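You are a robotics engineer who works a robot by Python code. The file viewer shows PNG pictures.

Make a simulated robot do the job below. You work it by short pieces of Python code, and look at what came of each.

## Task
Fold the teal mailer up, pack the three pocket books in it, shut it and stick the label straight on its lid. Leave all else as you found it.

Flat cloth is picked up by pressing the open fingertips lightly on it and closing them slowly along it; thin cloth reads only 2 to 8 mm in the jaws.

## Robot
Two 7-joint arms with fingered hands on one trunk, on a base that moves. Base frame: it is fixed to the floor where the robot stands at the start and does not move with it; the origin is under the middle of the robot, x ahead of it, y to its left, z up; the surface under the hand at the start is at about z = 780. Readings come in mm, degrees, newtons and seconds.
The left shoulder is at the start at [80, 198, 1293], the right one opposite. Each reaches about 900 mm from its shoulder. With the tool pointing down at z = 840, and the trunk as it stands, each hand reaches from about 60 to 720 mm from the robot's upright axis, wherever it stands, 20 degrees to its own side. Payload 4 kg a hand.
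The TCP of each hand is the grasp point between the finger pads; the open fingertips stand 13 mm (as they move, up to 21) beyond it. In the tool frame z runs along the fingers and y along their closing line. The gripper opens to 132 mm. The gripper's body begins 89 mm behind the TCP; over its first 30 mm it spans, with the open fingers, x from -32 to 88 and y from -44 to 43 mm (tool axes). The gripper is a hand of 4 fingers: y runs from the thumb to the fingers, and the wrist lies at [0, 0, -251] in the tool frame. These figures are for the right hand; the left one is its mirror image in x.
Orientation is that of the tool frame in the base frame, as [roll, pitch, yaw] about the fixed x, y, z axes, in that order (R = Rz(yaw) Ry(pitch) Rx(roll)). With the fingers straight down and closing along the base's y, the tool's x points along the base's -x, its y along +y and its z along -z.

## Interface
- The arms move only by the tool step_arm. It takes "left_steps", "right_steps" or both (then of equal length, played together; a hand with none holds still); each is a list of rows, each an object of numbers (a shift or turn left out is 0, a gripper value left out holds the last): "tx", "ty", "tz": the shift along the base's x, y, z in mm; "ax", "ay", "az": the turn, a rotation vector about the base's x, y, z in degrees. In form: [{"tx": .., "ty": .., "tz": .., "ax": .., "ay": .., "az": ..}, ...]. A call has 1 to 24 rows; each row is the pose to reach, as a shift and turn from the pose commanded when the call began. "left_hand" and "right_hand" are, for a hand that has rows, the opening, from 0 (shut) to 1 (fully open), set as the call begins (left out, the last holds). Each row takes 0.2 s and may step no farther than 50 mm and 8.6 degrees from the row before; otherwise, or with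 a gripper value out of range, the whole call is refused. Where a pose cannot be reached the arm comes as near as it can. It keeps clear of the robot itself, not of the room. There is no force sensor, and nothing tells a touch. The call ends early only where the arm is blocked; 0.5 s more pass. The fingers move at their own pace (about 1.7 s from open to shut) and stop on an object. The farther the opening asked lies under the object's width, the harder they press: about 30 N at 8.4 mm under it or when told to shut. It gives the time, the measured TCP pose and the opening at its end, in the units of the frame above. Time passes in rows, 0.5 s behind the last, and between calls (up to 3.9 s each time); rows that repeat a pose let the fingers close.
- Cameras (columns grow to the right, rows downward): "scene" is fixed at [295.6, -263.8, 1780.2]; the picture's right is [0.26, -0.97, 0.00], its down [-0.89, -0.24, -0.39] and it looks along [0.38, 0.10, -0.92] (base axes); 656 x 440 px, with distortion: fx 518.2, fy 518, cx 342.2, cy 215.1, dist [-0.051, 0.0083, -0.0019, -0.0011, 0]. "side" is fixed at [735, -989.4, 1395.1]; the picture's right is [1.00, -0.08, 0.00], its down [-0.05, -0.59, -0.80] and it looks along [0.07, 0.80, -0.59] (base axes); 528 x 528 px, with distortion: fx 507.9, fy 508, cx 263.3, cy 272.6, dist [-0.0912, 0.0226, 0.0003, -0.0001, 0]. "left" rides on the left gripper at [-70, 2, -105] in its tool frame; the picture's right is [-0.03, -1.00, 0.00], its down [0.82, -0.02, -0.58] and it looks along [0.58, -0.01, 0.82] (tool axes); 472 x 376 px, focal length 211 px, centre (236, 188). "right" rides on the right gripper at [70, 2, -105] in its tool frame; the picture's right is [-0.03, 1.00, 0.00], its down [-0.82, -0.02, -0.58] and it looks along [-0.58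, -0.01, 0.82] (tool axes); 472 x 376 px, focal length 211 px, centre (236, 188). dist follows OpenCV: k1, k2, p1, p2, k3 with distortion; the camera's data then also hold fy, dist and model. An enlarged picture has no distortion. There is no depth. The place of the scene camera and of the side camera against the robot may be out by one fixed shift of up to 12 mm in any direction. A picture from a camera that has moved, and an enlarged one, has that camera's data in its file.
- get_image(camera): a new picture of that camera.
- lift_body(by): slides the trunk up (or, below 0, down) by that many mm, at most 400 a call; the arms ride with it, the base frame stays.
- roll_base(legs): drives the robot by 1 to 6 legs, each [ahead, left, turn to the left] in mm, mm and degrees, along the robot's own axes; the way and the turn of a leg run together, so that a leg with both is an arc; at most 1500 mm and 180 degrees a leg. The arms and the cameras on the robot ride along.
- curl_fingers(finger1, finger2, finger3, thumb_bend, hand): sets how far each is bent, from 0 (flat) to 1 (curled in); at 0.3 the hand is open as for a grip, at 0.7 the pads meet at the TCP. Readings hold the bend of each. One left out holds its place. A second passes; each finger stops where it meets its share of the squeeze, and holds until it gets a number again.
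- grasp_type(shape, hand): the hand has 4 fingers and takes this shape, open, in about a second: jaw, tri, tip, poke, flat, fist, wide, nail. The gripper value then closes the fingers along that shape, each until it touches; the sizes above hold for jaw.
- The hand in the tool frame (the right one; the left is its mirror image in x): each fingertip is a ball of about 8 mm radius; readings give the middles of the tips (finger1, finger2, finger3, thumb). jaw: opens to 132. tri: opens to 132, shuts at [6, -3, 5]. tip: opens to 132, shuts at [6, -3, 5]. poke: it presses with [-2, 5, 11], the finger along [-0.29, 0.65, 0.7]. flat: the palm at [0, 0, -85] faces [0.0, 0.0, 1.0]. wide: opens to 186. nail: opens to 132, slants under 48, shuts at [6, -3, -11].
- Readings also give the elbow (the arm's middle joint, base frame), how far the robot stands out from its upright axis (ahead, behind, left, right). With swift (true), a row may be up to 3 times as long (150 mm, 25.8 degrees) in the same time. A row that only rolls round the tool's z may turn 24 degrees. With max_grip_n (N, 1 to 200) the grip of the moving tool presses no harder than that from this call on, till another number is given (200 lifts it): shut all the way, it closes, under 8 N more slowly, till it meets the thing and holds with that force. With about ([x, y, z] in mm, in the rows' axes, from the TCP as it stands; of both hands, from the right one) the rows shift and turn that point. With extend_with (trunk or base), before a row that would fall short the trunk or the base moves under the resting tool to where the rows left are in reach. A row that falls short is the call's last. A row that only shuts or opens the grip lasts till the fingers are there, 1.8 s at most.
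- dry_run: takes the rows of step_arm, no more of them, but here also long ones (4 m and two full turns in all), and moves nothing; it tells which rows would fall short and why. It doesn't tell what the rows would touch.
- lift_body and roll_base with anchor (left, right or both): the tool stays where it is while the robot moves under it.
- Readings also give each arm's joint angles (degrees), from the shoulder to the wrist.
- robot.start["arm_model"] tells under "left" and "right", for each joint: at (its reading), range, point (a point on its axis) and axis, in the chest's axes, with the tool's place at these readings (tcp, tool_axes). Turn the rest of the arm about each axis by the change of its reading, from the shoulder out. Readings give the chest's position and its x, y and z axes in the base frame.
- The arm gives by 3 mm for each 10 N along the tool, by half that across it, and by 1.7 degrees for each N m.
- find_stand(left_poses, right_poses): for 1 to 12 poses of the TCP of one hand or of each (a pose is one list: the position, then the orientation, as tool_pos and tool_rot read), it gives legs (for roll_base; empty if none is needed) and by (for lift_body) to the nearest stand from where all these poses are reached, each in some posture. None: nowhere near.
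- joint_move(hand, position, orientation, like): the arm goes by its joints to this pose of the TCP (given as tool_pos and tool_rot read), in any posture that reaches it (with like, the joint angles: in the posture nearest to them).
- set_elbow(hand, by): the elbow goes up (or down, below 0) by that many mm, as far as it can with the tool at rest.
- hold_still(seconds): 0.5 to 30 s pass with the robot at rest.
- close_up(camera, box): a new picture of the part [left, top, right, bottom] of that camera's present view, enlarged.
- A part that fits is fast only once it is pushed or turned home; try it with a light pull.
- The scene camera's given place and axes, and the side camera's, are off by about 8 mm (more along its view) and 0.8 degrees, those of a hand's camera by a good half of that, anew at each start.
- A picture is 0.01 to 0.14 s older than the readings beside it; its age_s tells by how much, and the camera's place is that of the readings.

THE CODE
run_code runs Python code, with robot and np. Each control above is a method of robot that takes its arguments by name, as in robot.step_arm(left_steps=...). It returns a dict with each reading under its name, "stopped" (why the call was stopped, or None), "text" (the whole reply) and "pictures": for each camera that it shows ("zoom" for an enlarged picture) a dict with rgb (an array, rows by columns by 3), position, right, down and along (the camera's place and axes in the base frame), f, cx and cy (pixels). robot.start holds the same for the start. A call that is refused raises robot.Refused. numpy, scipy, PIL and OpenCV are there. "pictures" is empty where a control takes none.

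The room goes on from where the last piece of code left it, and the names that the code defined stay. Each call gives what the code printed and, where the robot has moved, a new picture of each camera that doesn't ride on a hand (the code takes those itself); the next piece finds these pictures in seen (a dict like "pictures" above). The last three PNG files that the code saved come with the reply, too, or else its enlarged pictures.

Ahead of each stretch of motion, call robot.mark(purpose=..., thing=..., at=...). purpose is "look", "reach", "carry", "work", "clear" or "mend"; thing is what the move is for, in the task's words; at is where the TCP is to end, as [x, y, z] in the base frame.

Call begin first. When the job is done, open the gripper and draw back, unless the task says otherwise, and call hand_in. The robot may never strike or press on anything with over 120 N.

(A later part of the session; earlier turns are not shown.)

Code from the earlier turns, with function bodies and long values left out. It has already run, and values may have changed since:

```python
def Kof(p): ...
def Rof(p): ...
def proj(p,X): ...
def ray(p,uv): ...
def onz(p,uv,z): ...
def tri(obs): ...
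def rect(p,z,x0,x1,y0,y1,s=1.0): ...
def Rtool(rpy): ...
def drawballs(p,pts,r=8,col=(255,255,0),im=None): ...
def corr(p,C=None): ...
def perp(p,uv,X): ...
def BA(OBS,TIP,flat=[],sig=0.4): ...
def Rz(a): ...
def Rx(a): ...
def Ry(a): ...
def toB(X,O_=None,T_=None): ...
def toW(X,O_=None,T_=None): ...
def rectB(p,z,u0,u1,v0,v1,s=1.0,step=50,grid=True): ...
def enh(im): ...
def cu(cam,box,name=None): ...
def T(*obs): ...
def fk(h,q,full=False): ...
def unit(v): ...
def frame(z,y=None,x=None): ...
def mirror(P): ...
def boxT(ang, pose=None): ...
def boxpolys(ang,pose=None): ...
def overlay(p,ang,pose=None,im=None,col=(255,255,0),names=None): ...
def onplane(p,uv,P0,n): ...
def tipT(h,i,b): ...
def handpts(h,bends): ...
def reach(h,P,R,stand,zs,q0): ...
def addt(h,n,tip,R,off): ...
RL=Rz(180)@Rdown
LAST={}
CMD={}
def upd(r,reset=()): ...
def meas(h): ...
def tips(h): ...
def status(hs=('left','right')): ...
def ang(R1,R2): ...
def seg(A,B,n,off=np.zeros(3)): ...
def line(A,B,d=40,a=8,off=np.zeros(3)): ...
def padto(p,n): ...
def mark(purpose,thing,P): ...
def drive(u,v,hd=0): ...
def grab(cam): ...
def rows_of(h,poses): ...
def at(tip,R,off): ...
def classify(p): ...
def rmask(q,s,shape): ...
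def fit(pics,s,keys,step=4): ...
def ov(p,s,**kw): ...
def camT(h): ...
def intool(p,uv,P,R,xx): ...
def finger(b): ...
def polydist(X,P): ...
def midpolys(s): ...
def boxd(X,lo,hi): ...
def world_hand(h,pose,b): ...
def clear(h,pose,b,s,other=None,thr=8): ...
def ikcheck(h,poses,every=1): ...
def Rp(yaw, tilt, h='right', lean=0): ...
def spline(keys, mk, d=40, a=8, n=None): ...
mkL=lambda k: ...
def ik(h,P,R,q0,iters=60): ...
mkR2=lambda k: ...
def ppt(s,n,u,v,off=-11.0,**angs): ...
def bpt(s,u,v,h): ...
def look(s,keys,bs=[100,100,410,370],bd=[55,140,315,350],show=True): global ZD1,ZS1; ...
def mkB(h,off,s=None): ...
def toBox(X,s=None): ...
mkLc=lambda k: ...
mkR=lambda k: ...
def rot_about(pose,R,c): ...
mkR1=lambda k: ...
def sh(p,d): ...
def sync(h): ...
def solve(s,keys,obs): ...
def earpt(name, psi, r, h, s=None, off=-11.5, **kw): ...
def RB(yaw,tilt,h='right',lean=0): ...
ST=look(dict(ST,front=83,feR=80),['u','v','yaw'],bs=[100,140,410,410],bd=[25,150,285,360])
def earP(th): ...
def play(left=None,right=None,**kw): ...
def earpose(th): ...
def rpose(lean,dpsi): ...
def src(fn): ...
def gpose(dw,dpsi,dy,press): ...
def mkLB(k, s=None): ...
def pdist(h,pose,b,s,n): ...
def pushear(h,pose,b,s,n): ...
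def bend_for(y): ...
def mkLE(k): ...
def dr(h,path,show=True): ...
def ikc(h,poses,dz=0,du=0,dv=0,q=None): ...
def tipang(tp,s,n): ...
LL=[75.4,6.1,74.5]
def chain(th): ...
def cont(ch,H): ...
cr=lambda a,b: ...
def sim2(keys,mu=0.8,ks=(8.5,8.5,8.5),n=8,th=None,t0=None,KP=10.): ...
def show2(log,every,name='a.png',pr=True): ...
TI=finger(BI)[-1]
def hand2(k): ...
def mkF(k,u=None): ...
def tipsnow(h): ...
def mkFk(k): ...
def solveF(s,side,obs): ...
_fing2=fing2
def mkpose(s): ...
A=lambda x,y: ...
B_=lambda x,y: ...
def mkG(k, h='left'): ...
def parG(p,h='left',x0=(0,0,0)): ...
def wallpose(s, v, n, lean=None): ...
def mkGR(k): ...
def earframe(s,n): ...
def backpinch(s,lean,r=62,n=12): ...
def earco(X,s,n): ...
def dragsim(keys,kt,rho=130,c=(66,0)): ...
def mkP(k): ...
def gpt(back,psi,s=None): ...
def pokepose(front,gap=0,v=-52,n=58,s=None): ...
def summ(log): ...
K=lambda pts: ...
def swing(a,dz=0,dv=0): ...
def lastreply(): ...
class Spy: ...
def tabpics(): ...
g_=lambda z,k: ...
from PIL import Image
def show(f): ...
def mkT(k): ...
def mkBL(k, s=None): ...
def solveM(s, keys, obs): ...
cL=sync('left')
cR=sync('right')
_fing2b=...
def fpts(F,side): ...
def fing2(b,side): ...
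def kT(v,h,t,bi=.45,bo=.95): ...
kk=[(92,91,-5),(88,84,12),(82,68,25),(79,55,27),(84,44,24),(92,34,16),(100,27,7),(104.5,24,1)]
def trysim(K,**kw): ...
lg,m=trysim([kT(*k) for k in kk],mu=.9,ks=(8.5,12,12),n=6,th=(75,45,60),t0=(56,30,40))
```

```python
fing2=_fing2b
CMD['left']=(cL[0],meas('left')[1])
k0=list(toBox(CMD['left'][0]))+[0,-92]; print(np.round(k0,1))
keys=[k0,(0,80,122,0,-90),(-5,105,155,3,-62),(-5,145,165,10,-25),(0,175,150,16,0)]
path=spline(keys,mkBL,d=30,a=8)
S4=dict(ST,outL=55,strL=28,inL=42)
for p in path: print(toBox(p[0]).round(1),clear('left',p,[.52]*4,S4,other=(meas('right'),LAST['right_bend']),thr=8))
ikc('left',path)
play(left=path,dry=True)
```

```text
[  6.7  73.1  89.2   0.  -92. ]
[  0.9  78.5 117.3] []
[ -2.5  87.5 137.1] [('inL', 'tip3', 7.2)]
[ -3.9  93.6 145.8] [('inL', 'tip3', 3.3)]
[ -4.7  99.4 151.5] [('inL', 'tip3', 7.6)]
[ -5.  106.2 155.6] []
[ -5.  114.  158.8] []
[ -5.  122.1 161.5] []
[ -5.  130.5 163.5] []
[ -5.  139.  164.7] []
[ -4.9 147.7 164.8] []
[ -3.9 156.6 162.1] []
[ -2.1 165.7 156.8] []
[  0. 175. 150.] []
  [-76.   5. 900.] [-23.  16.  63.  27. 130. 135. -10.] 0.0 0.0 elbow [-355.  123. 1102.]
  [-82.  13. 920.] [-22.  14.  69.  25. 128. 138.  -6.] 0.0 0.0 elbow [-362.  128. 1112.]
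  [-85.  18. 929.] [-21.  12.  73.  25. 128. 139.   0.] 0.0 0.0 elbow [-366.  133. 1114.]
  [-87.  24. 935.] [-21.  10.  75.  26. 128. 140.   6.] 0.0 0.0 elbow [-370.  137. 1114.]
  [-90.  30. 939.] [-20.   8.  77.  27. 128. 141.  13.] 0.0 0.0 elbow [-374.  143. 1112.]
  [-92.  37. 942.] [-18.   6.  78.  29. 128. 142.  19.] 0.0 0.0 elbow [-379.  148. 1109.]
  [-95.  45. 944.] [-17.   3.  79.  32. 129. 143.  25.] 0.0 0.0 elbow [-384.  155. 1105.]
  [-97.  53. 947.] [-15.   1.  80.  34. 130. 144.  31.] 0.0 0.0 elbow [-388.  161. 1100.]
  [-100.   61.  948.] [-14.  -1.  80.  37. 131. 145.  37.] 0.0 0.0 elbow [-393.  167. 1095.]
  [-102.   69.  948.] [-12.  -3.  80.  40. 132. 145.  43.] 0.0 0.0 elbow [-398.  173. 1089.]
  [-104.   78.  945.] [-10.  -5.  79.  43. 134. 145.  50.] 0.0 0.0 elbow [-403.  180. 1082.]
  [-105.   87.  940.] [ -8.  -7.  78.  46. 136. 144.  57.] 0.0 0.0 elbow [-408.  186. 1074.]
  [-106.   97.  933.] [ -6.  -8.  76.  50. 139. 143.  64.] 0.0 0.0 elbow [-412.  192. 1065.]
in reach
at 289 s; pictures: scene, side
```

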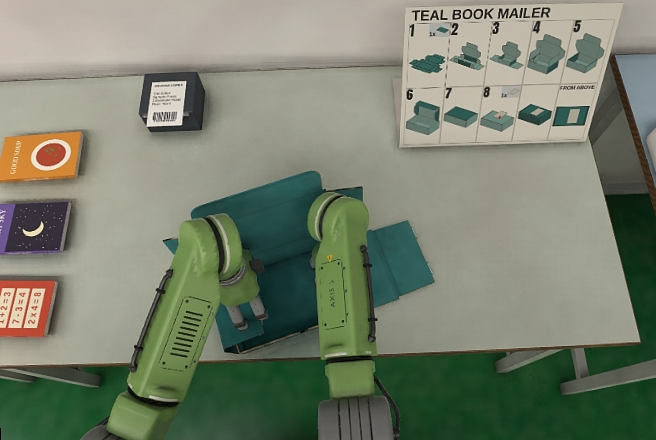

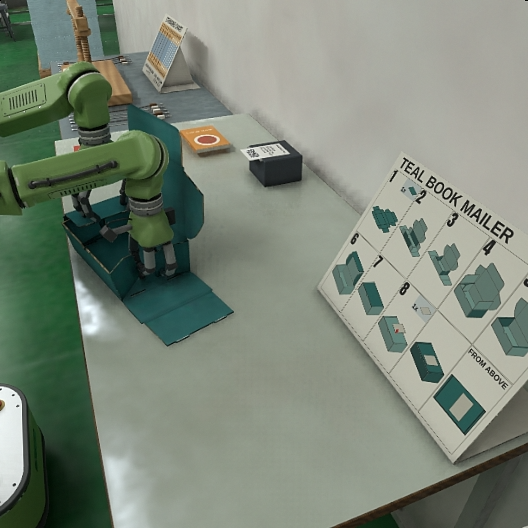

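```python
keys=[k0,(0,80,122,0,-90),(-5,105,152,3,-62),(-5,145,160,10,-25),(0,180,143,18,0)]
path=spline(keys,mkBL,d=30,a=8)
mark('mend','teal mailer: left side wall sprung out',path[-1][0])
play(left=path,right=[sh(CMD['right'],[0,0,-5]),sh(CMD['right'],[0,0,-9])])
r=robot.curl_fingers(finger1=.1,finger2=.1,finger3=.87,thumb_bend=.85,hand='left'); upd(r)
status(); print(LAST['left_fingertips'],[toBox(t).round(1) for t in tips('left')])
zs=cu('scene',[195,270,315,370]); Image.fromarray(np.clip(zs['rgb']*2.2,0,255).astype('uint8')).resize((1312,880)).save('a.png')
zd=cu('side',[50,160,150,270]); Image.fromarray(np.clip(zd['rgb']*2.2,0,255).astype('uint8')).resize((1056,1056)).save('b.png')
pl=grab('left'); Image.fromarray(np.clip(pl['rgb']*1.6,0,255).astype('uint8')).resize((1416,1128)).save('c.png')
```

```text
left P [-110.   100.5  925.6] err [-2.6 -1.2 -0.4] roterr [-0.2 -0.1  0. ] gap 50.3 bend [0.25, 0.26, 0.83, 0.86] 
  q [-4.5, -5.1, 62.6, 63.9, 136.7, 149.5, 59.1] 
  tips [[-104.8, 21.9, 949.8], [-70.8, 34.1, 949.4], [-91.5, 100.9, 942.4], [-123.0, 84.6, 942.1]]
right P [ -18.3 -162.9  794.5] err [-1.7  0.1  7.9] roterr [ 0.8  0.5 -0.6] gap 7.1 bend [0.64, 0.72, 0.73, 0.95] 
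  q [-2.0, 27.8, 34.1, 30.9, 142.4, 116.5, 37.8] 
  tips [[-40.9, -150.0, 790.2], [-3.2, -150.3, 794.3], [-0.1, -163.8, 795.5], [-40.5, -147.8, 812.5]]
t 294.2 chest [-637.2   11.  1263.2]
[[-18.9, 80.2, 0.9], [17.2, 78.8, 0.9], [17.7, 10.2, -14.3], [-17.2, 15.8, -12.2]] [array([-21.7, 103.1, 166.8]), array([ 14.4, 104.5, 166.4]), array([ 14.8, 174.4, 159.4]), array([-20.1, 168.4, 159.1])]
at 294 s; pictures: scene, side, a.png, b.png, c.png
```

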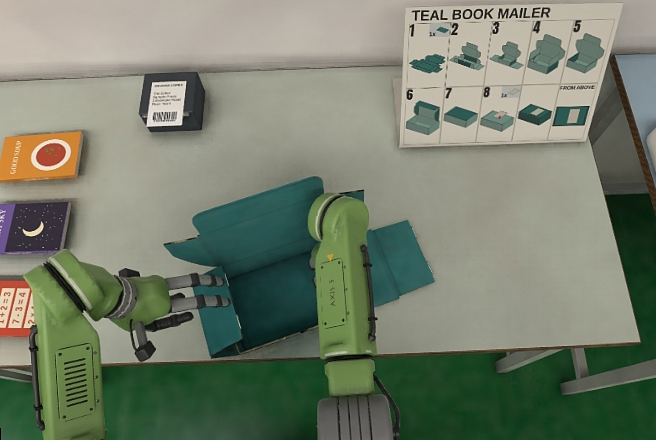

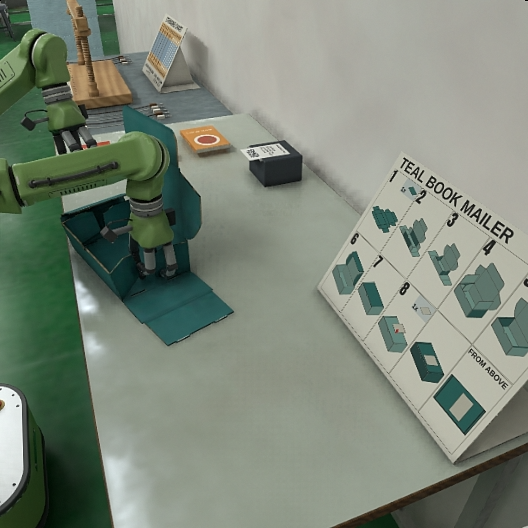

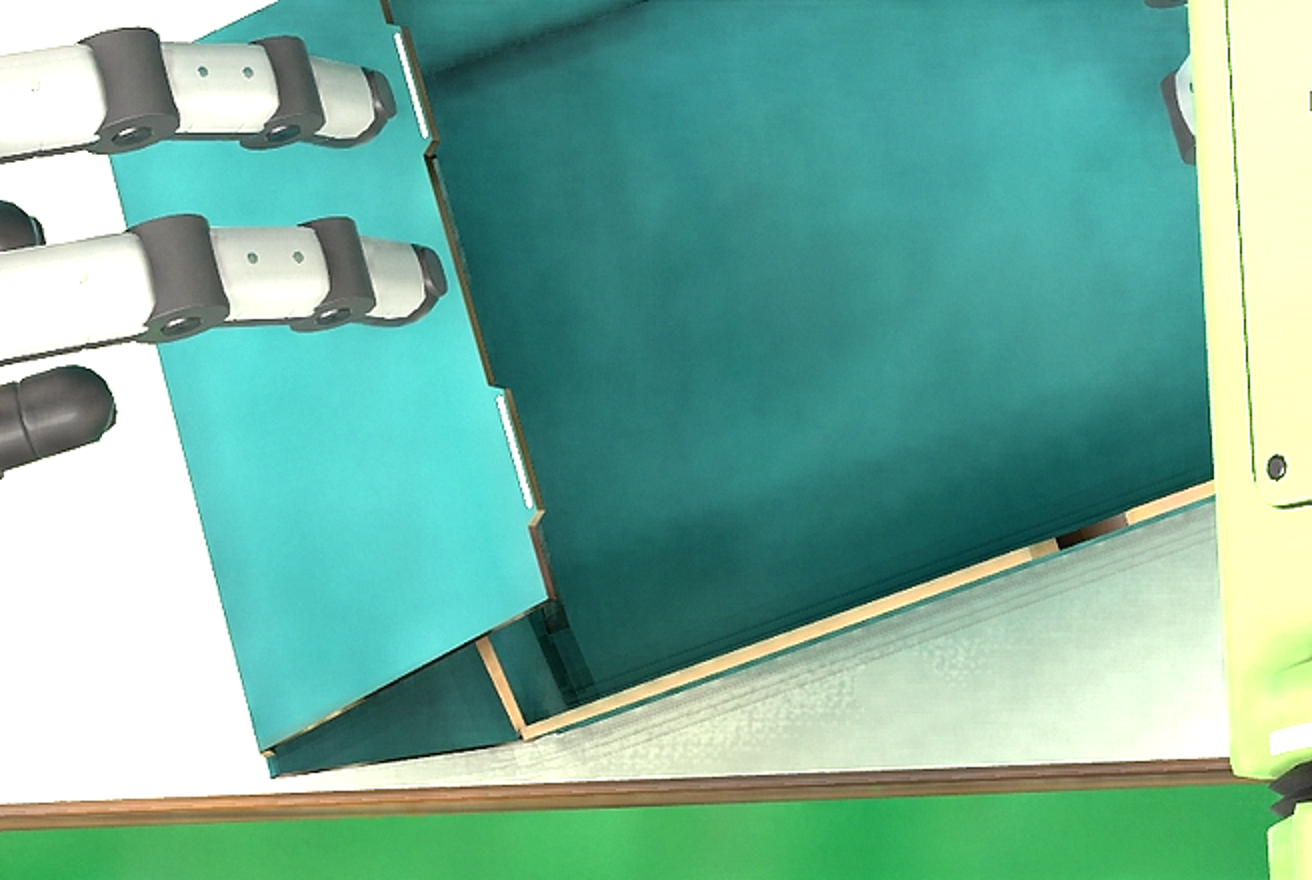

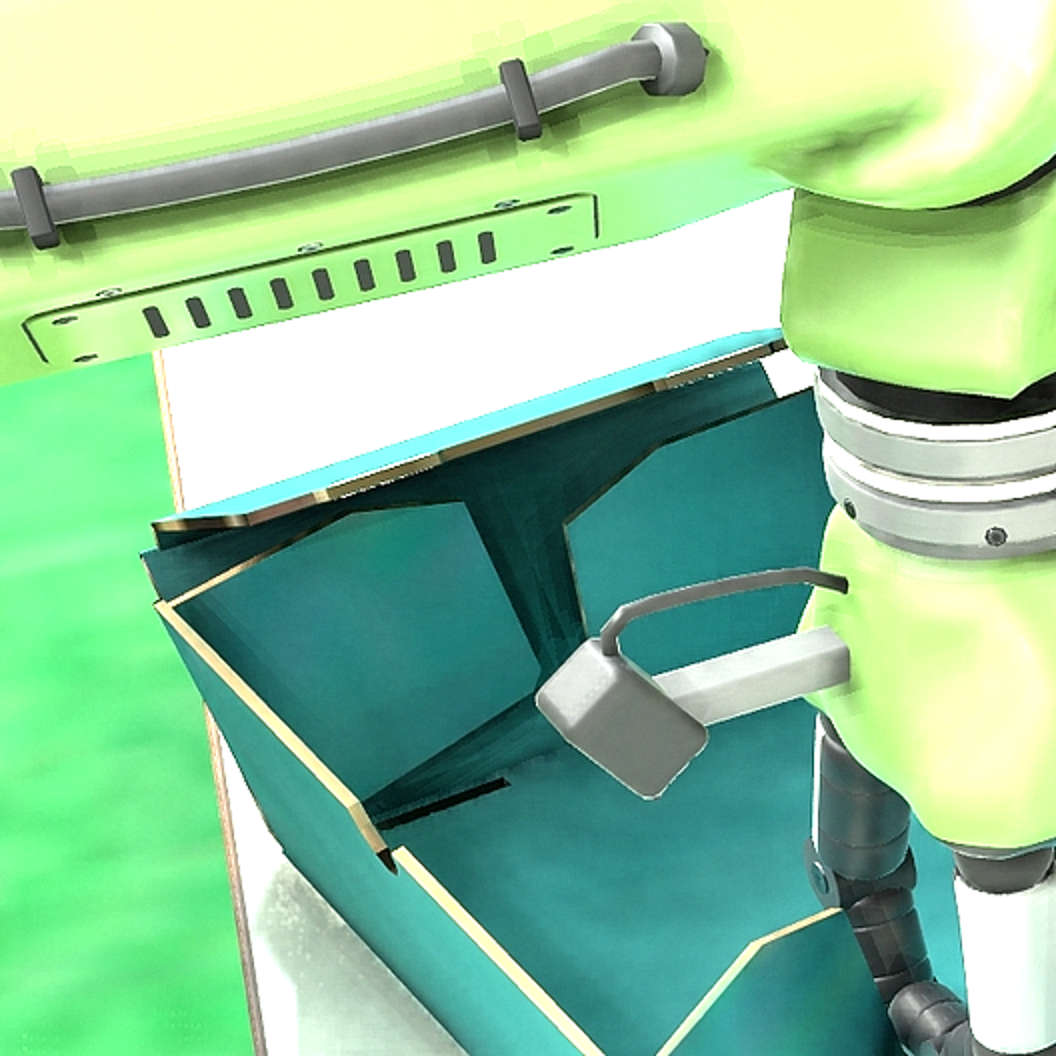

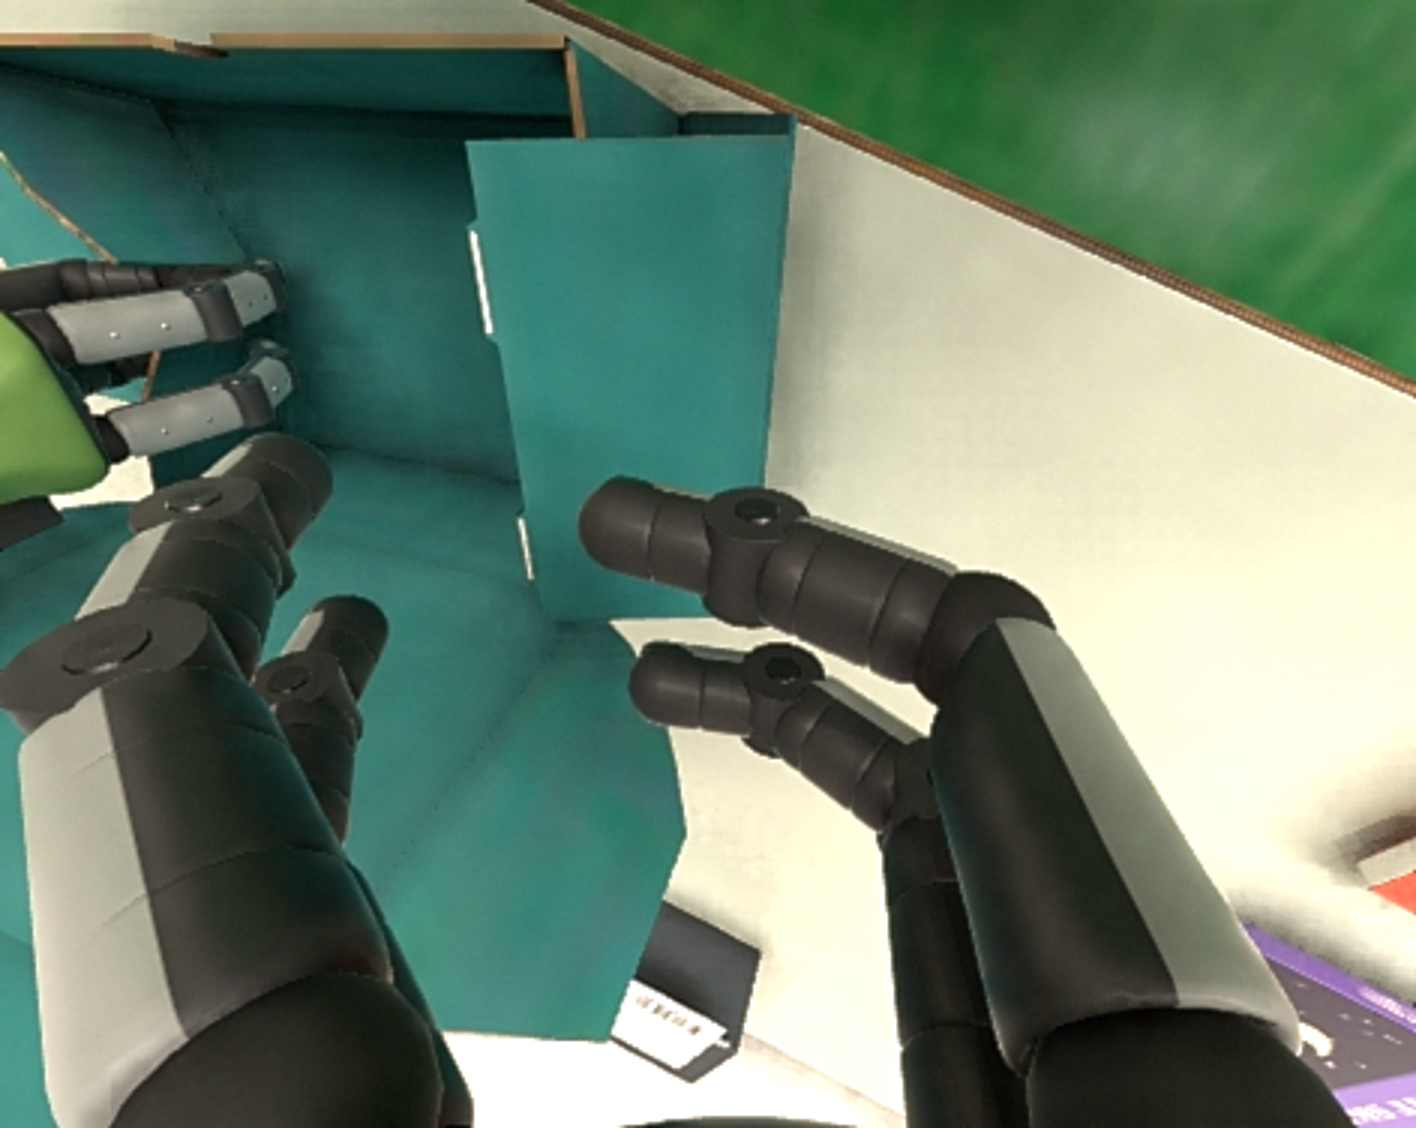

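```python
obs=[(zs,B_(272,776),'outL',-78.4,197.4,-1),(zs,B_(522,730),'front',-152,118.6,1.5),(zs,B_(548,598),'inL',-71.2,276.7,-1.5),(zs,B_(262,752),'inL',-74,204.2,-1.5),
(zd,B_(141,554),'outL',-78.4,197.4,-1),(zd,B_(165,601),'front',-152,118.6,1.5),(zd,B_(245,516),'inL',-71.2,276.7,-1.5),(zd,B_(151,524),'inL',-74,204.2,-1.5),(zd,B_(566,524),'beL',134.3,190.5,1.5),(zd,B_(464,504),'feL',-134.3,190.5,1.5),(zd,B_(540,675),'feL',-82,190.5,1.5),
(pl,(797/3,116/3),'outL',-78.4,197.4,-1),(pl,(566/3,48/3),'front',-152,118.6,1.5),(pl,(466/3,141/3),'inL',-71.2,276.7,-1.5),(pl,(543/3,618/3),'inL',71.2,276.7,-1.5)]
S=solveM(dict(ST,outL=52),['u','v','yaw','outL','strL','inL','front','back','feL'],obs)
kk=[(100,135,19,.1,.87),(92,112,20,.1,.87),(80,97,20,.1,.87),(70,83,19,.1,.87),(62,68,17,.1,.87),(56.5,58,16,.1,.87),(56.5,58,16,.25,.87),(56.5,58,16,.4,.87)]
for mu in (.9,.6):
    lg,m=trysim(kk,mu=mu,ks=(8.5,12,12),n=6,th=(52,42,62),t0=(52,42,62))
    print(m,summ(lg)); show2(lg,6,name='s%d.png'%(mu*10))
```

```text
{'u': -51.0, 'v': -68.4, 'yaw': 18.1, 'outL': 51.8, 'strL': 45.9, 'inL': 58.5, 'front': 80.1, 'back': 89.6, 'feL': 82.4} res [ 1.8  3.6 -2.   2.6  1.8  0.7  1.5  1.  -0.1  0.7 -0.   0.8  1.9 -1.3  0.5 -2.8  7.5  3.6 -2.7  1.8 -1.1  4.2  1.4  0.8  4.2  2.5  1.8  2.4  1.9  3.3]
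8 max roll 0.00 at [52. 42. 62.]  lateral 16.1  end [26. 73. 91.]
[ 92.   112.    20.     0.1    0.87] [52. 42. 62.] [] [0. 0.] 0.0
[80.   97.   20.    0.1   0.87] [52. 42. 62.] [('oI', 0, 0.2, 34)] [-0.1 -0.2] -0.05
[70.   83.   19.    0.1   0.87] [41. 69. 78.] [('oI', 11, 18.6, 34)] [-13.7 -20.9] -5.23
[62.   68.   17.    0.1   0.87] [32. 72. 86.] [('oI', 26, 12.1, 34)] [ -7.  -13.7] -3.52
[56.5  58.   16.    0.1   0.87] [27. 75. 89.] [('oI', 3, 11.6, 19)] [ -8.1 -13.3] -3.75
[56.5  58.   16.    0.25  0.87] [26. 73. 91.] [('oI', 36, 9.3, 34)] [-2.4 -9.9] -2.65
[56.5  58.   16.    0.4   0.87] [26. 73. 91.] [('oI', 36, 9.2, 34)] [-2.1 -9.7] -2.59
8 max roll 0.00 at [52. 42. 62.]  lateral 8.8  end [25. 72. 91.]
[ 92.   112.    20.     0.1    0.87] [52. 42. 62.] [] [0. 0.] 0.0
[80.   97.   20.    0.1   0.87] [52. 42. 62.] [('oI', 0, 0.2, 34)] [-0.1 -0.2] -0.05
[70.   83.   19.    0.1   0.87] [39. 64. 79.] [('oI', 15, 12.5, 34)] [ -7.  -12.8] -3.28
[62.   68.   17.    0.1   0.87] [31. 70. 87.] [('oI', 28, 10.2, 34)] [ -4.7 -10.9] -2.86
[56.5  58.   16.    0.1   0.87] [26. 74. 91.] [('oI', 3, 9.9, 19)] [ -4.  -10.8] -3.15
[56.5  58.   16.    0.25  0.87] [26. 73. 91.] [('oI', 36, 9.2, 34)] [-2.  -9.7] -2.59
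[56.5  58.   16.    0.4   0.87] [25. 72. 91.] [('oI', 37, 9.1, 34)] [-1.6 -9.4] -2.52
at 294 s; pictures: s9.png, s6.png
```

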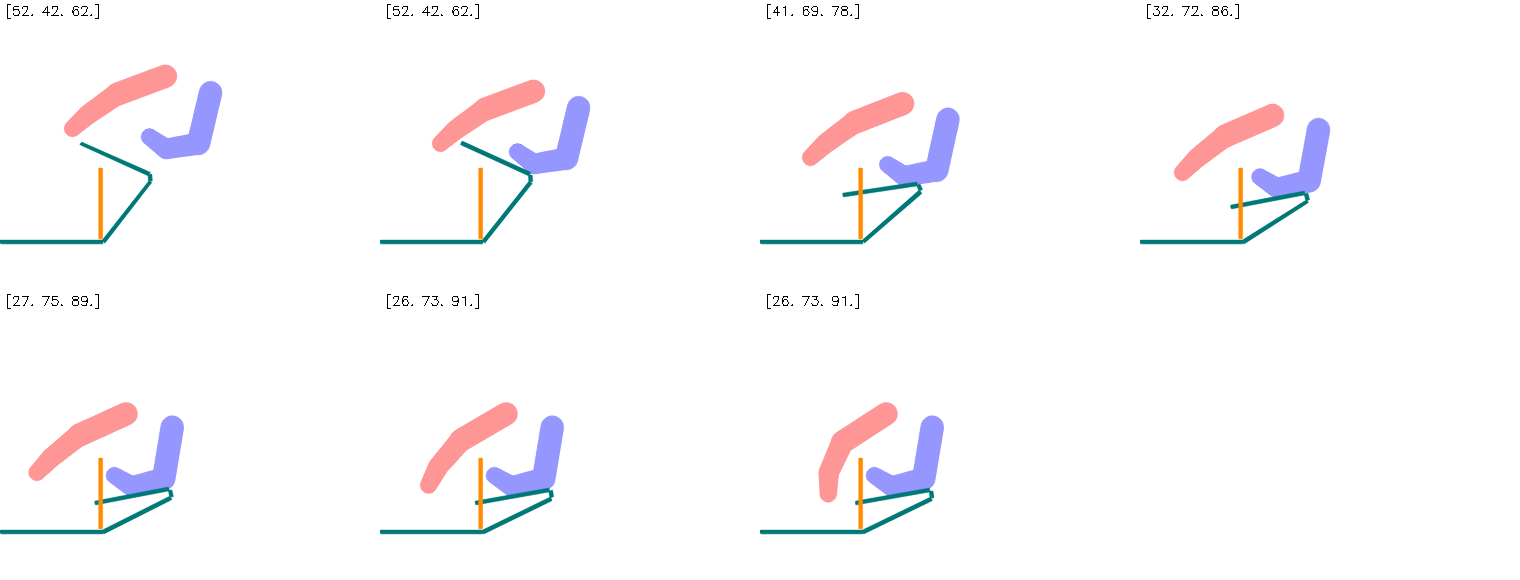

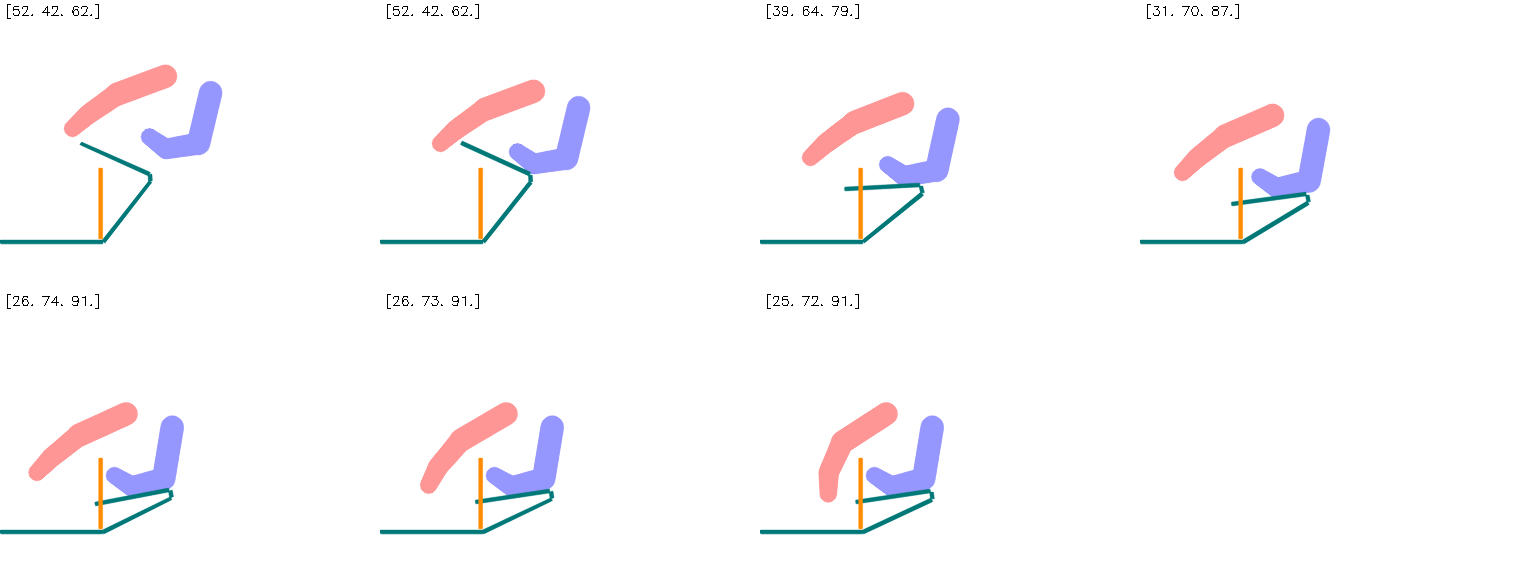

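```python
def fing2(b,side):
    if b>0.9:
        w=(b-.9)/.05
        return fpts([[24,-88],[30-1.5*w,-36],[0-2.5*w,-18-3*w],[-19-2*w,-26-6*w]],side)
    return _fing2b(b,side)
def run(kk,bi,bo,mus=(.9,.55),pic=True):
    for mu in mus:
        lg,m=trysim([kT(*k,bi,bo) for k in kk],mu=mu,ks=(8.5,12,12),n=6,th=(52,45,60),t0=(52,45,60))
        print(mu,m,summ(lg))
        for g in lg[5::6]: print('   ',g['th'].round(),g['cs'],g['F'])
        if pic: show2(lg,6,name='s%d.png'%(mu*10),pr=False)
kk=[(124,118,20),(114,98,22),(94,89,24),(82,77,26),(77,62,26),(77,50,23),(82,37,12),(91,26,-1),(99,20,-10),(104,17,-15)]
run(kk,.38,.95)
```

```text
0.9 10 max roll 0.00 at [52. 45. 60.]  lateral 25.2  end [20. 63. 79.]
    [53. 46. 61.] [('iI', 61, 0.1, 47)] [-0.  -0.1]
    [61. 49. 64.] [('iI', 64, 0.7, 47)] [-0.7 -0.7]
    [51. 61. 68.] [('oI', 1, 17.0, 25)] [-11.2 -16.8]
    [36. 76. 75.] [('oI', 5, 23.4, 19)] [-18.1 -25.7]
    [28. 73. 80.] [('oI', 12, 15.4, 19)] [-13.6 -15.7]
    [22. 68. 84.] [('oI', 48, 6.3, 33)] [ 2.6 -6.6]
    [17. 65. 82.] [('oI', 51, 5.6, 33)] [ 3.  -6.6]
    [17. 63. 80.] [('oI', 50, 5.1, 33)] [ 2.6 -6.4]
    [20. 63. 79.] [('oI', 46, 4.8, 33)] [ 2.1 -5.7]
0.55 10 max roll 0.00 at [52. 45. 60.]  lateral 6.3  end [23. 63. 79.]
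    [53. 46. 61.] [('iI', 61, 0.1, 47)] [-0.  -0.1]
    [59. 50. 64.] [('iI', 66, 0.8, 47)] [-0.5 -0.7]
    [49. 59. 71.] [('oI', 2, 7.3, 25)] [-4.1 -7.2]
    [33. 67. 78.] [('oI', 43, 11.2, 33)] [  0.1 -11.2]
    [28. 71. 82.] [('oI', 12, 10.6, 19)] [ -5.6 -10.8]
    [22. 68. 84.] [('oI', 48, 6.3, 33)] [ 2.6 -6.6]
    [21. 66. 82.] [('oI', 46, 6.0, 33)] [ 2.2 -6.5]
    [22. 64. 80.] [('oI', 44, 5.7, 33)] [ 1.7 -6.3]
    [23. 63. 79.] [('oI', 43, 5.6, 33)] [ 1.4 -6.1]
at 294 s; pictures: s9.png, s5.png
```

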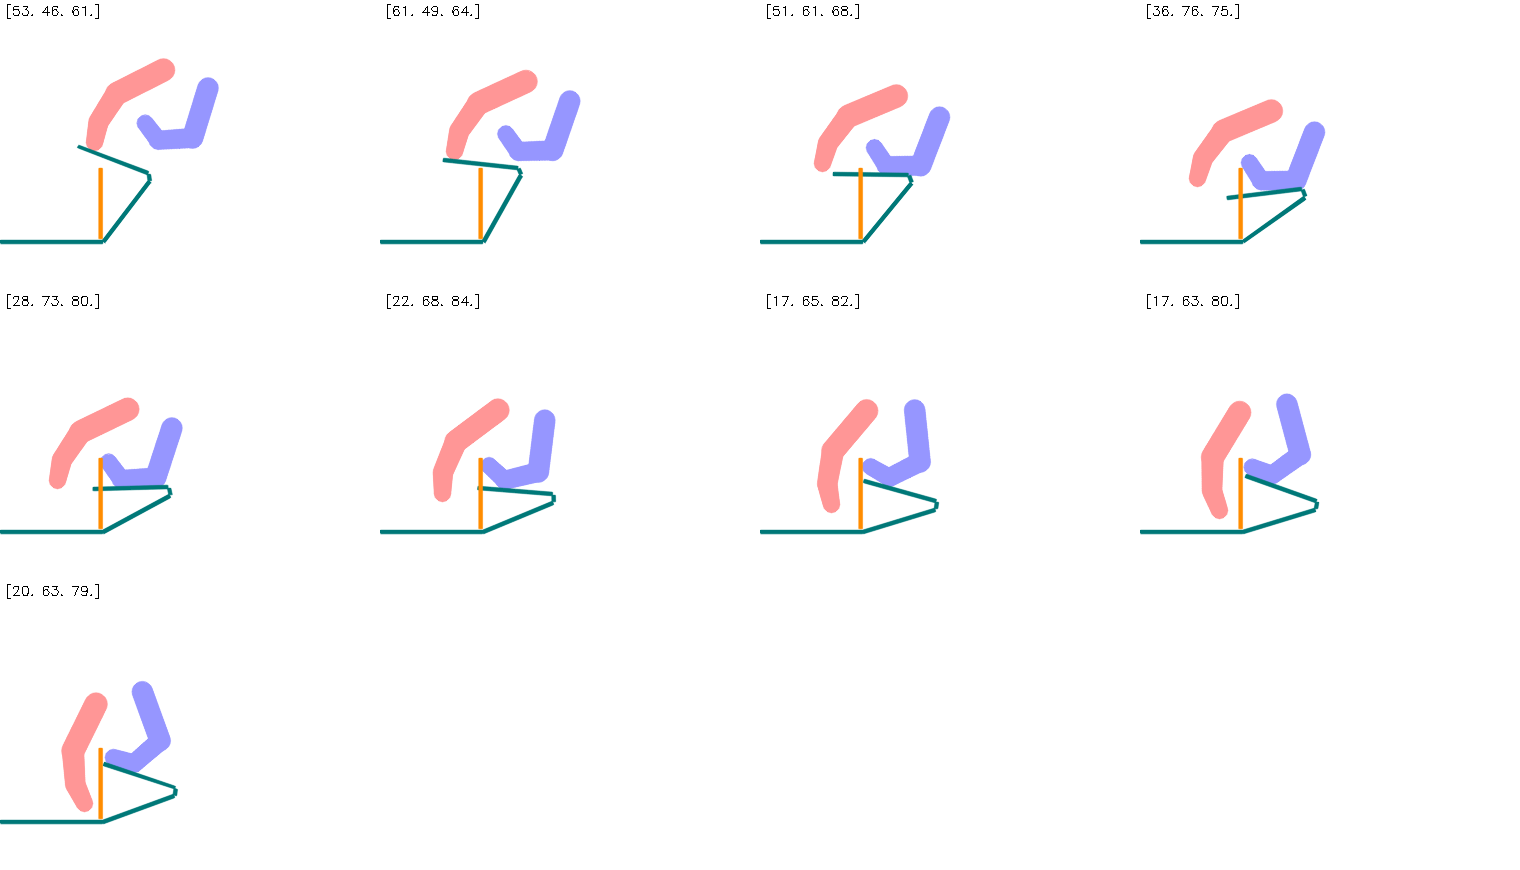

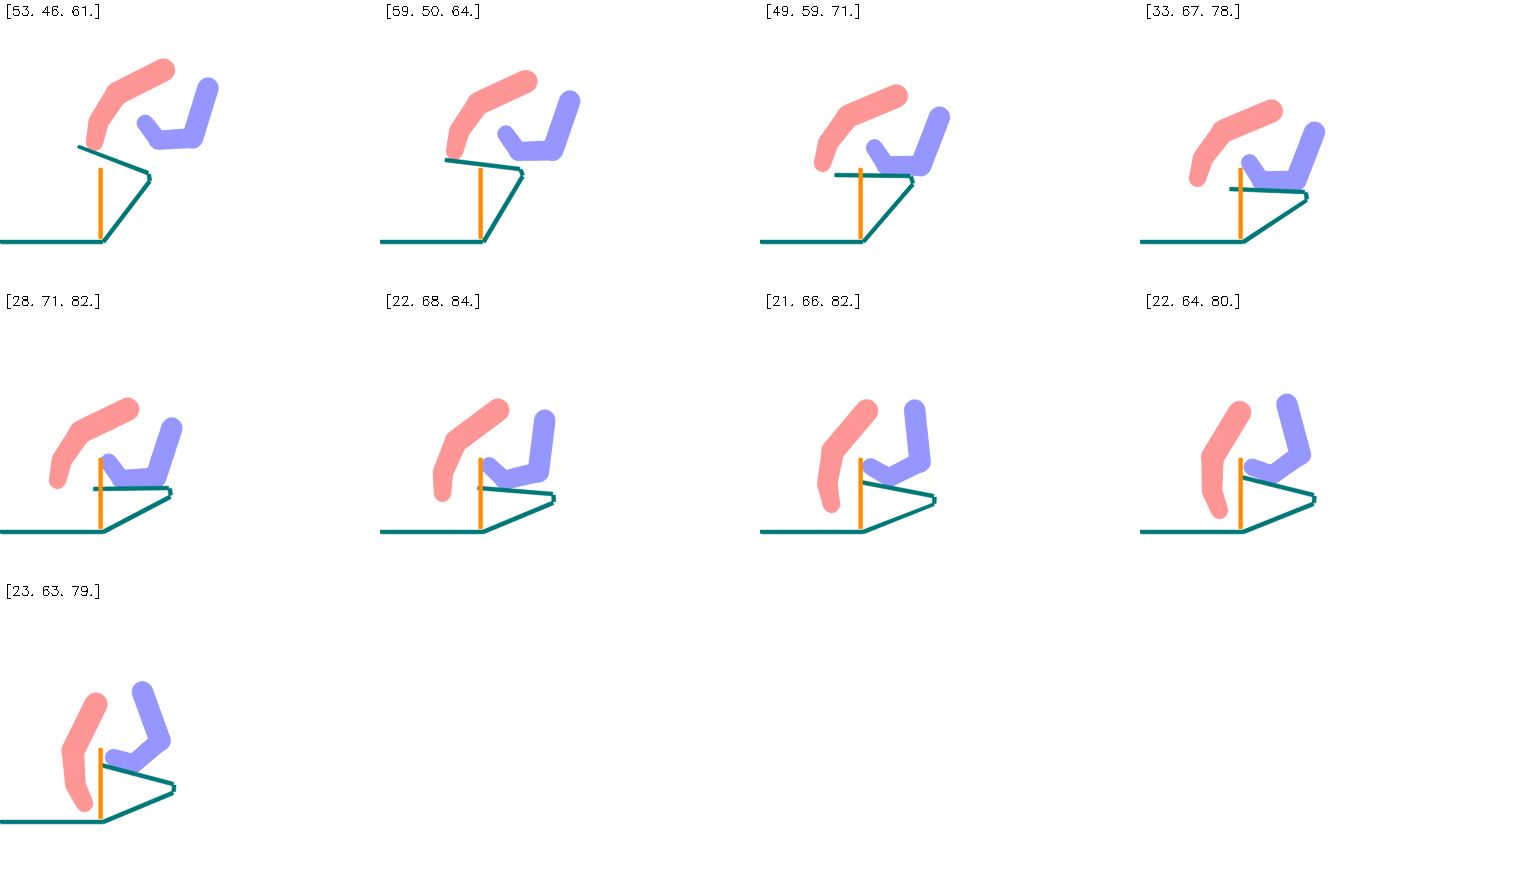

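```python
fing2=_fing2b
def kO(v,h,t,bi=.1,bo=.87):
    tt=np.radians(t); return (v-76.5*np.cos(tt)-14*np.sin(tt), h+76.5*np.sin(tt)-14*np.cos(tt), t, bi, bo)
kk=[kO(205,105,24,.05),kO(192,72,27,.05),kO(178,65,27,.05),kO(160,64,26,.05),kO(143,62,22,.05),kO(134,56,16,.05),kO(134,56,16,.2),kO(134,56,16,.35),kO(134,56,16,.5)]
for mu in (.9,.55):
    lg,m=trysim(kk,mu=mu,ks=(8.5,12,12),n=6,th=(52,45,60),t0=(52,45,60))
    print(m,summ(lg)); show2(lg,6,name='s%d.png'%(mu*10))
ST.update(u=-51.5,v=-68.8,yaw=18,outL=52,strL=46,inL=58.5,front=80,back=89)
dr('left',[mkF(k[:3],0) for k in kk[:6]])
```

```text
9 max roll 1.55 at [88. 75. 94.]  lateral 4.5  end [88. 77. 97.]
[117.48  94.26  27.     0.05   0.87] [52. 45. 60.] [('iI', 62, 0.1, 47)] [-0.  -0.1] -0.01
[103.48  87.26  27.     0.05   0.87] [58. 48. 63.] [('iI', 62, 0.5, 47)] [-0.5 -0.5] -0.06
[85.11 84.95 26.    0.05  0.87] [68. 47. 62.] [('oO', 75, 3.2, 47), ('iI', 66, 0.4, 47)] [-2.9 -0.8] 0.02
[66.83 77.68 22.    0.05  0.87] [81. 46. 61.] [('oO', 69, 3.4, 47), ('iI', 66, 0.1, 47)] [-3.4  0.5] 0.36
[56.6  63.63 16.    0.05  0.87] [89. 48. 63.] [('oO', 61, 4.4, 47), ('iI', 67, 0.5, 47)] [-4.5 -0.4] 0.21
[56.6  63.63 16.    0.2   0.87] [88. 55. 70.] [('oO', 61, 6.3, 47), ('iI', 59, 2.2, 47)] [-3.8 -0.8] 0.12
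[56.6  63.63 16.    0.35  0.87] [88. 64. 80.] [('oO', 61, 9.0, 47), ('iI', 51, 4.8, 47)] [-3.   0.1] 0.33
[56.6  63.63 16.    0.5   0.87] [88. 77. 97.] [('oO', 61, 13.8, 47), ('iI', 41, 10.7, 47)] [-3.1 -9.2] -1.88
9 max roll 0.90 at [88. 76. 93.]  lateral 4.5  end [88. 78. 96.]
[117.48  94.26  27.     0.05   0.87] [52. 45. 60.] [('iI', 62, 0.1, 47)] [-0.  -0.1] -0.01
[103.48  87.26  27.     0.05   0.87] [57. 49. 63.] [('iI', 64, 0.6, 47)] [-0.4 -0.6] -0.09
[85.11 84.95 26.    0.05  0.87] [68. 47. 62.] [('oO', 75, 2.4, 47), ('iI', 66, 0.4, 47)] [-2.3 -0.5] 0.04
[66.83 77.68 22.    0.05  0.87] [81. 46. 61.] [('oO', 69, 3.5, 47), ('iI', 66, 0.1, 47)] [-3.4  0.5] 0.36
[56.6  63.63 16.    0.05  0.87] [89. 48. 63.] [('oO', 61, 4.6, 47), ('iI', 67, 0.5, 47)] [-4.5 -0.4] 0.21
[56.6  63.63 16.    0.2   0.87] [89. 55. 70.] [('oO', 61, 5.6, 47), ('iI', 59, 2.1, 47)] [-3.6 -1.1] 0.04
[56.6  63.63 16.    0.35  0.87] [88. 64. 80.] [('oO', 61, 7.8, 47), ('iI', 50, 4.8, 47)] [-2.7 -1. ] 0.06
[56.6  63.63 16.    0.5   0.87] [88. 78. 96.] [('oO', 61, 12.7, 47), ('iI', 41, 10.6, 47)] [-2.1 -5.4] -0.98
7 every row is in reach
at 294 s; pictures: scene, side, s9.png, s5.png
```

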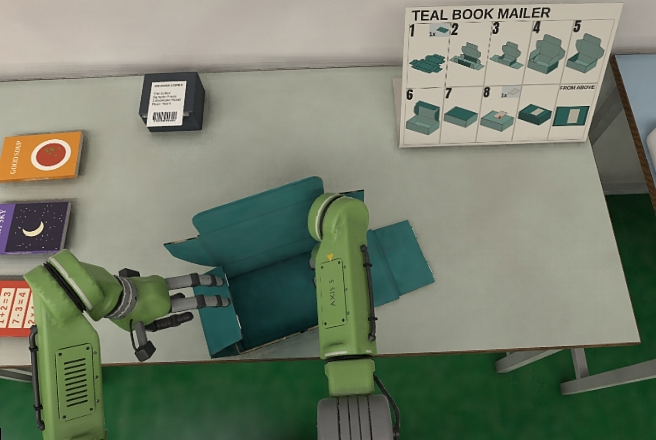

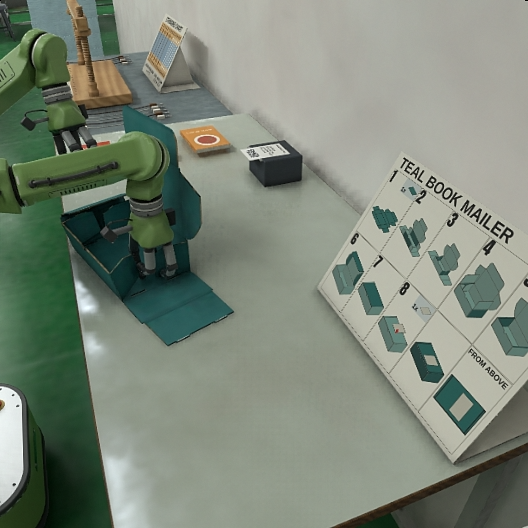

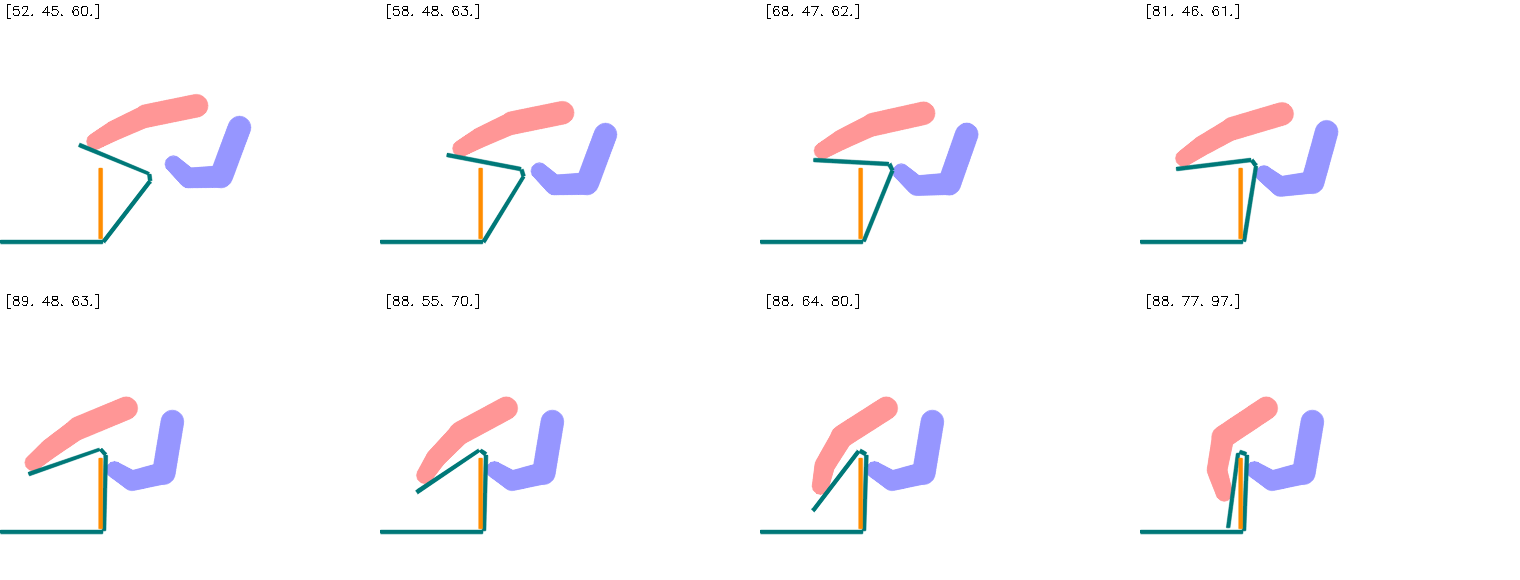

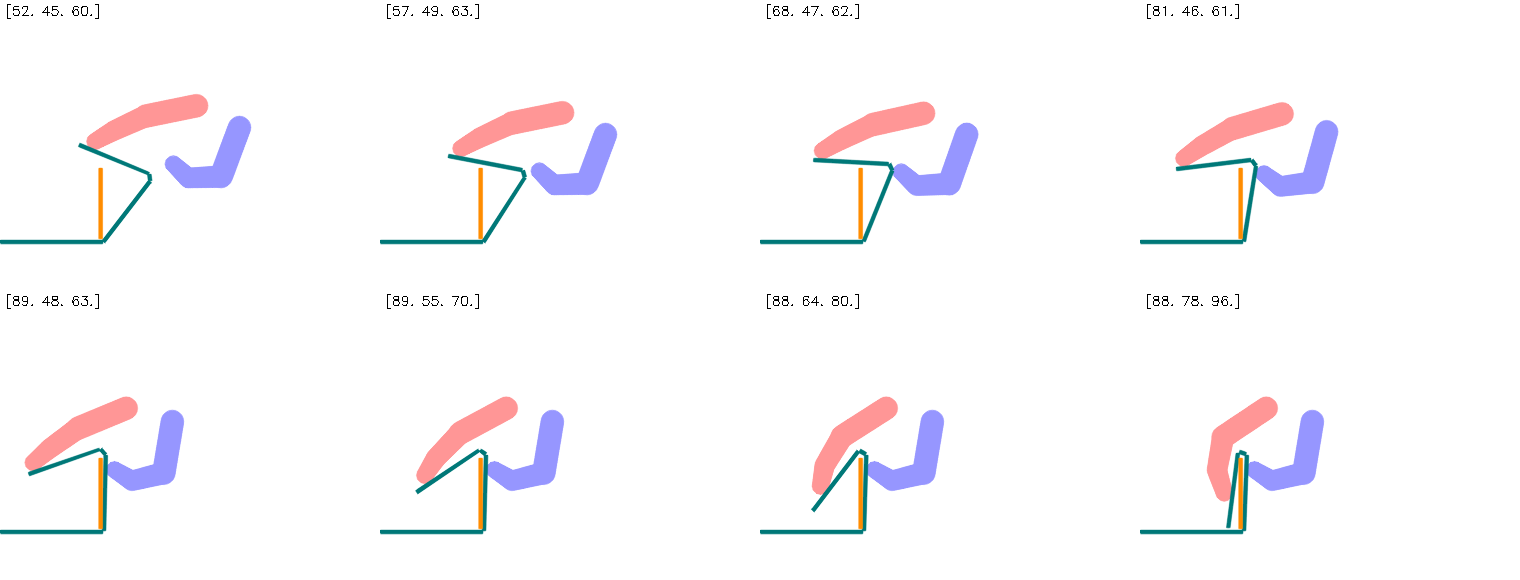

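```python
tn=tipsnow('left'); P,R=meas('left'); tl=(tn-P)@R; print(tl.round(1))
oO=tl[2:].mean(0); oO[0]=0
def mkO(k,s=None,h='left'):
    s=s or ST
    return at(bpt(s,0,k[0],k[1]),Rz(s['yaw'])@Rx(-k[2])@RL,oO)
# the commanded pose is 2.6 mm off my record: take the measured one (the arm is free)
CMD['left']=meas('left')
k0=list(toBox(P+R@oO)[1:])+[18]; print(np.round(k0,1))
keys=[k0,(196,120,23),(194,85,27),(178,68,29),(160,66,28),(143,62,23),(133,53,16)]
path=spline(keys,mkO,d=14,a=5)
print(len(path))
for p in path[::2]: print(toBox(p[0]+p[1]@oO).round(1),toBox(p[0]+p[1]@tl[0]).round(1),clear('left',p,[.1,.1,.87,.85],ST,other=(meas('right'),LAST['right_bend']),thr=4))
play(left=path,dry=True)
```

```text
[[-16.3  80.8  -0.2]
 [ 20.1  78.8   1.3]
 [ 19.3  11.5 -14.5]
 [-16.3  16.5 -11.8]]
[169.9 159.5  18. ]
12
[ -0.  180.1 150.3] [-16.3 112.8 160. ] []
[  0.  194.9 127.5] [-16.3 128.2 140.5] []
[ -0.  195.4 100.4] [-16.3 129.5 117.1] []
[ -0.  188.4  75. ] [-16.3 123.5  95.1] []
[ -0.  163.4  66.4] [-16.3  98.5  86.6] [('outL', 'f3_2', -2.6), ('strL', 'f3_2', -8.7), ('inL', 'f3_2', -8.6)]
[ -0.  139.   59.7] [-16.3  72.1  71.5] [('outL', 'f3_1', -8.4), ('strL', 'f2_1', -9.1), ('inL', 'f2_1', -4.4)]
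in reach
at 294 s; pictures: scene, side
```

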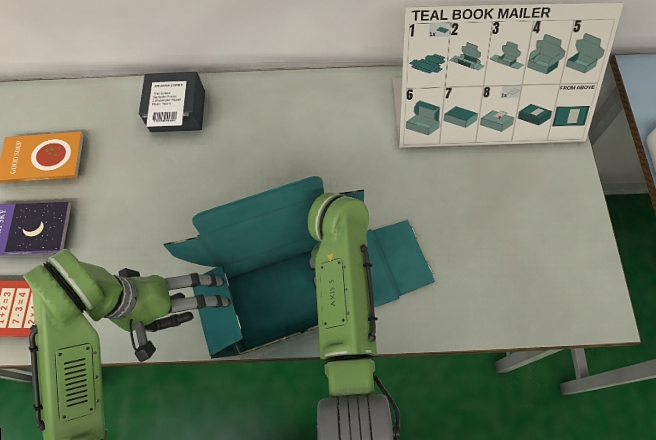

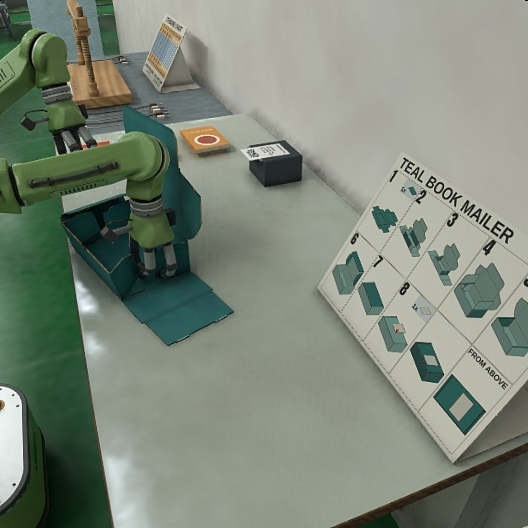

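```python
pathA=spline([k0,(194,125,23),(196,90,27)],mkO,d=18,a=5)
mark('mend','teal mailer: roll left side wall again',path[-1][0])
play(left=pathA)
print(LAST['left_bend'],LAST['left_fingertips'])
tl=np.array(LAST['left_fingertips']); oO=tl[2:].mean(0); oO[0]=0
P,R=CMD['left']; k1=list(toBox(P+R@oO)[1:])+[27]; print(np.round(k1,1))
assert tl[:2,1].min()>88, 'fingers not open'
path=spline([k1,(190,75,28.5),(178,68,29),(160,66,28),(143,62,23),(133,53,16)],mkO,d=10,a=4)
play(left=path)
status(); print(LAST['left_fingertips'],[toBox(t).round(1) for t in tips('left')])
def lpics():
    global zs,zd,pl
    zs=cu('scene',[195,270,315,370]); Image.fromarray(np.clip(zs['rgb']*2.2,0,255).astype('uint8')).resize((1312,880)).save('a.png')
    zd=cu('side',[50,180,150,280]); Image.fromarray(np.clip(zd['rgb']*2.2,0,255).astype('uint8')).resize((1056,1056)).save('b.png')
    pl=grab('left'); Image.fromarray(np.clip(pl['rgb']*1.6,0,255).astype('uint8')).resize((1416,1128)).save('c.png')
lpics()
```

```text
[0.1, 0.1, 0.87, 0.9] [[-17.7, 95.4, -5.9], [17.4, 94.9, -6.0], [18.4, 16.5, -19.9], [-18.6, 17.8, -20.6]]
[196.4  97.7  27. ]
left P [-95.4  67.4 812.5] err [ 0.5 -0.7  0.7] roterr [-0.5 -0.2 -0. ] gap 62.2 bend [0.12, 0.11, 0.87, 0.88] 
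  q [-9.3, 2.6, 39.2, 66.9, 150.7, 125.5, 77.0] 
  tips [[-86.0, -20.2, 842.7], [-51.2, -10.4, 843.9], [-75.3, 64.2, 837.1], [-109.5, 52.7, 840.8]]
right P [ -18.2 -162.8  794.3] err [-1.6  0.2  7.7] roterr [ 0.8  0.5 -0.7] gap 6.6 bend [0.65, 0.72, 0.73, 0.96] 
  q [-2.1, 27.3, 36.7, 28.6, 142.6, 116.2, 38.1] 
  tips [[-40.3, -150.8, 791.3], [-3.1, -150.2, 794.1], [-0.1, -163.8, 795.3], [-40.4, -147.7, 812.3]]
t 298.2 chest [-637.3   10.1 1260.4]
[[-18.1, 91.3, -4.5], [18.1, 93.0, -5.2], [18.2, 15.9, -20.9], [-17.9, 17.3, -24.4]] [array([-17.8,  56.9,  59.7]), array([18.4, 55.4, 60.9]), array([ 18.5, 133.8,  54.1]), array([-17.6, 133.5,  57.8])]
at 298 s; pictures: scene, side, a.png, b.png, c.png
```

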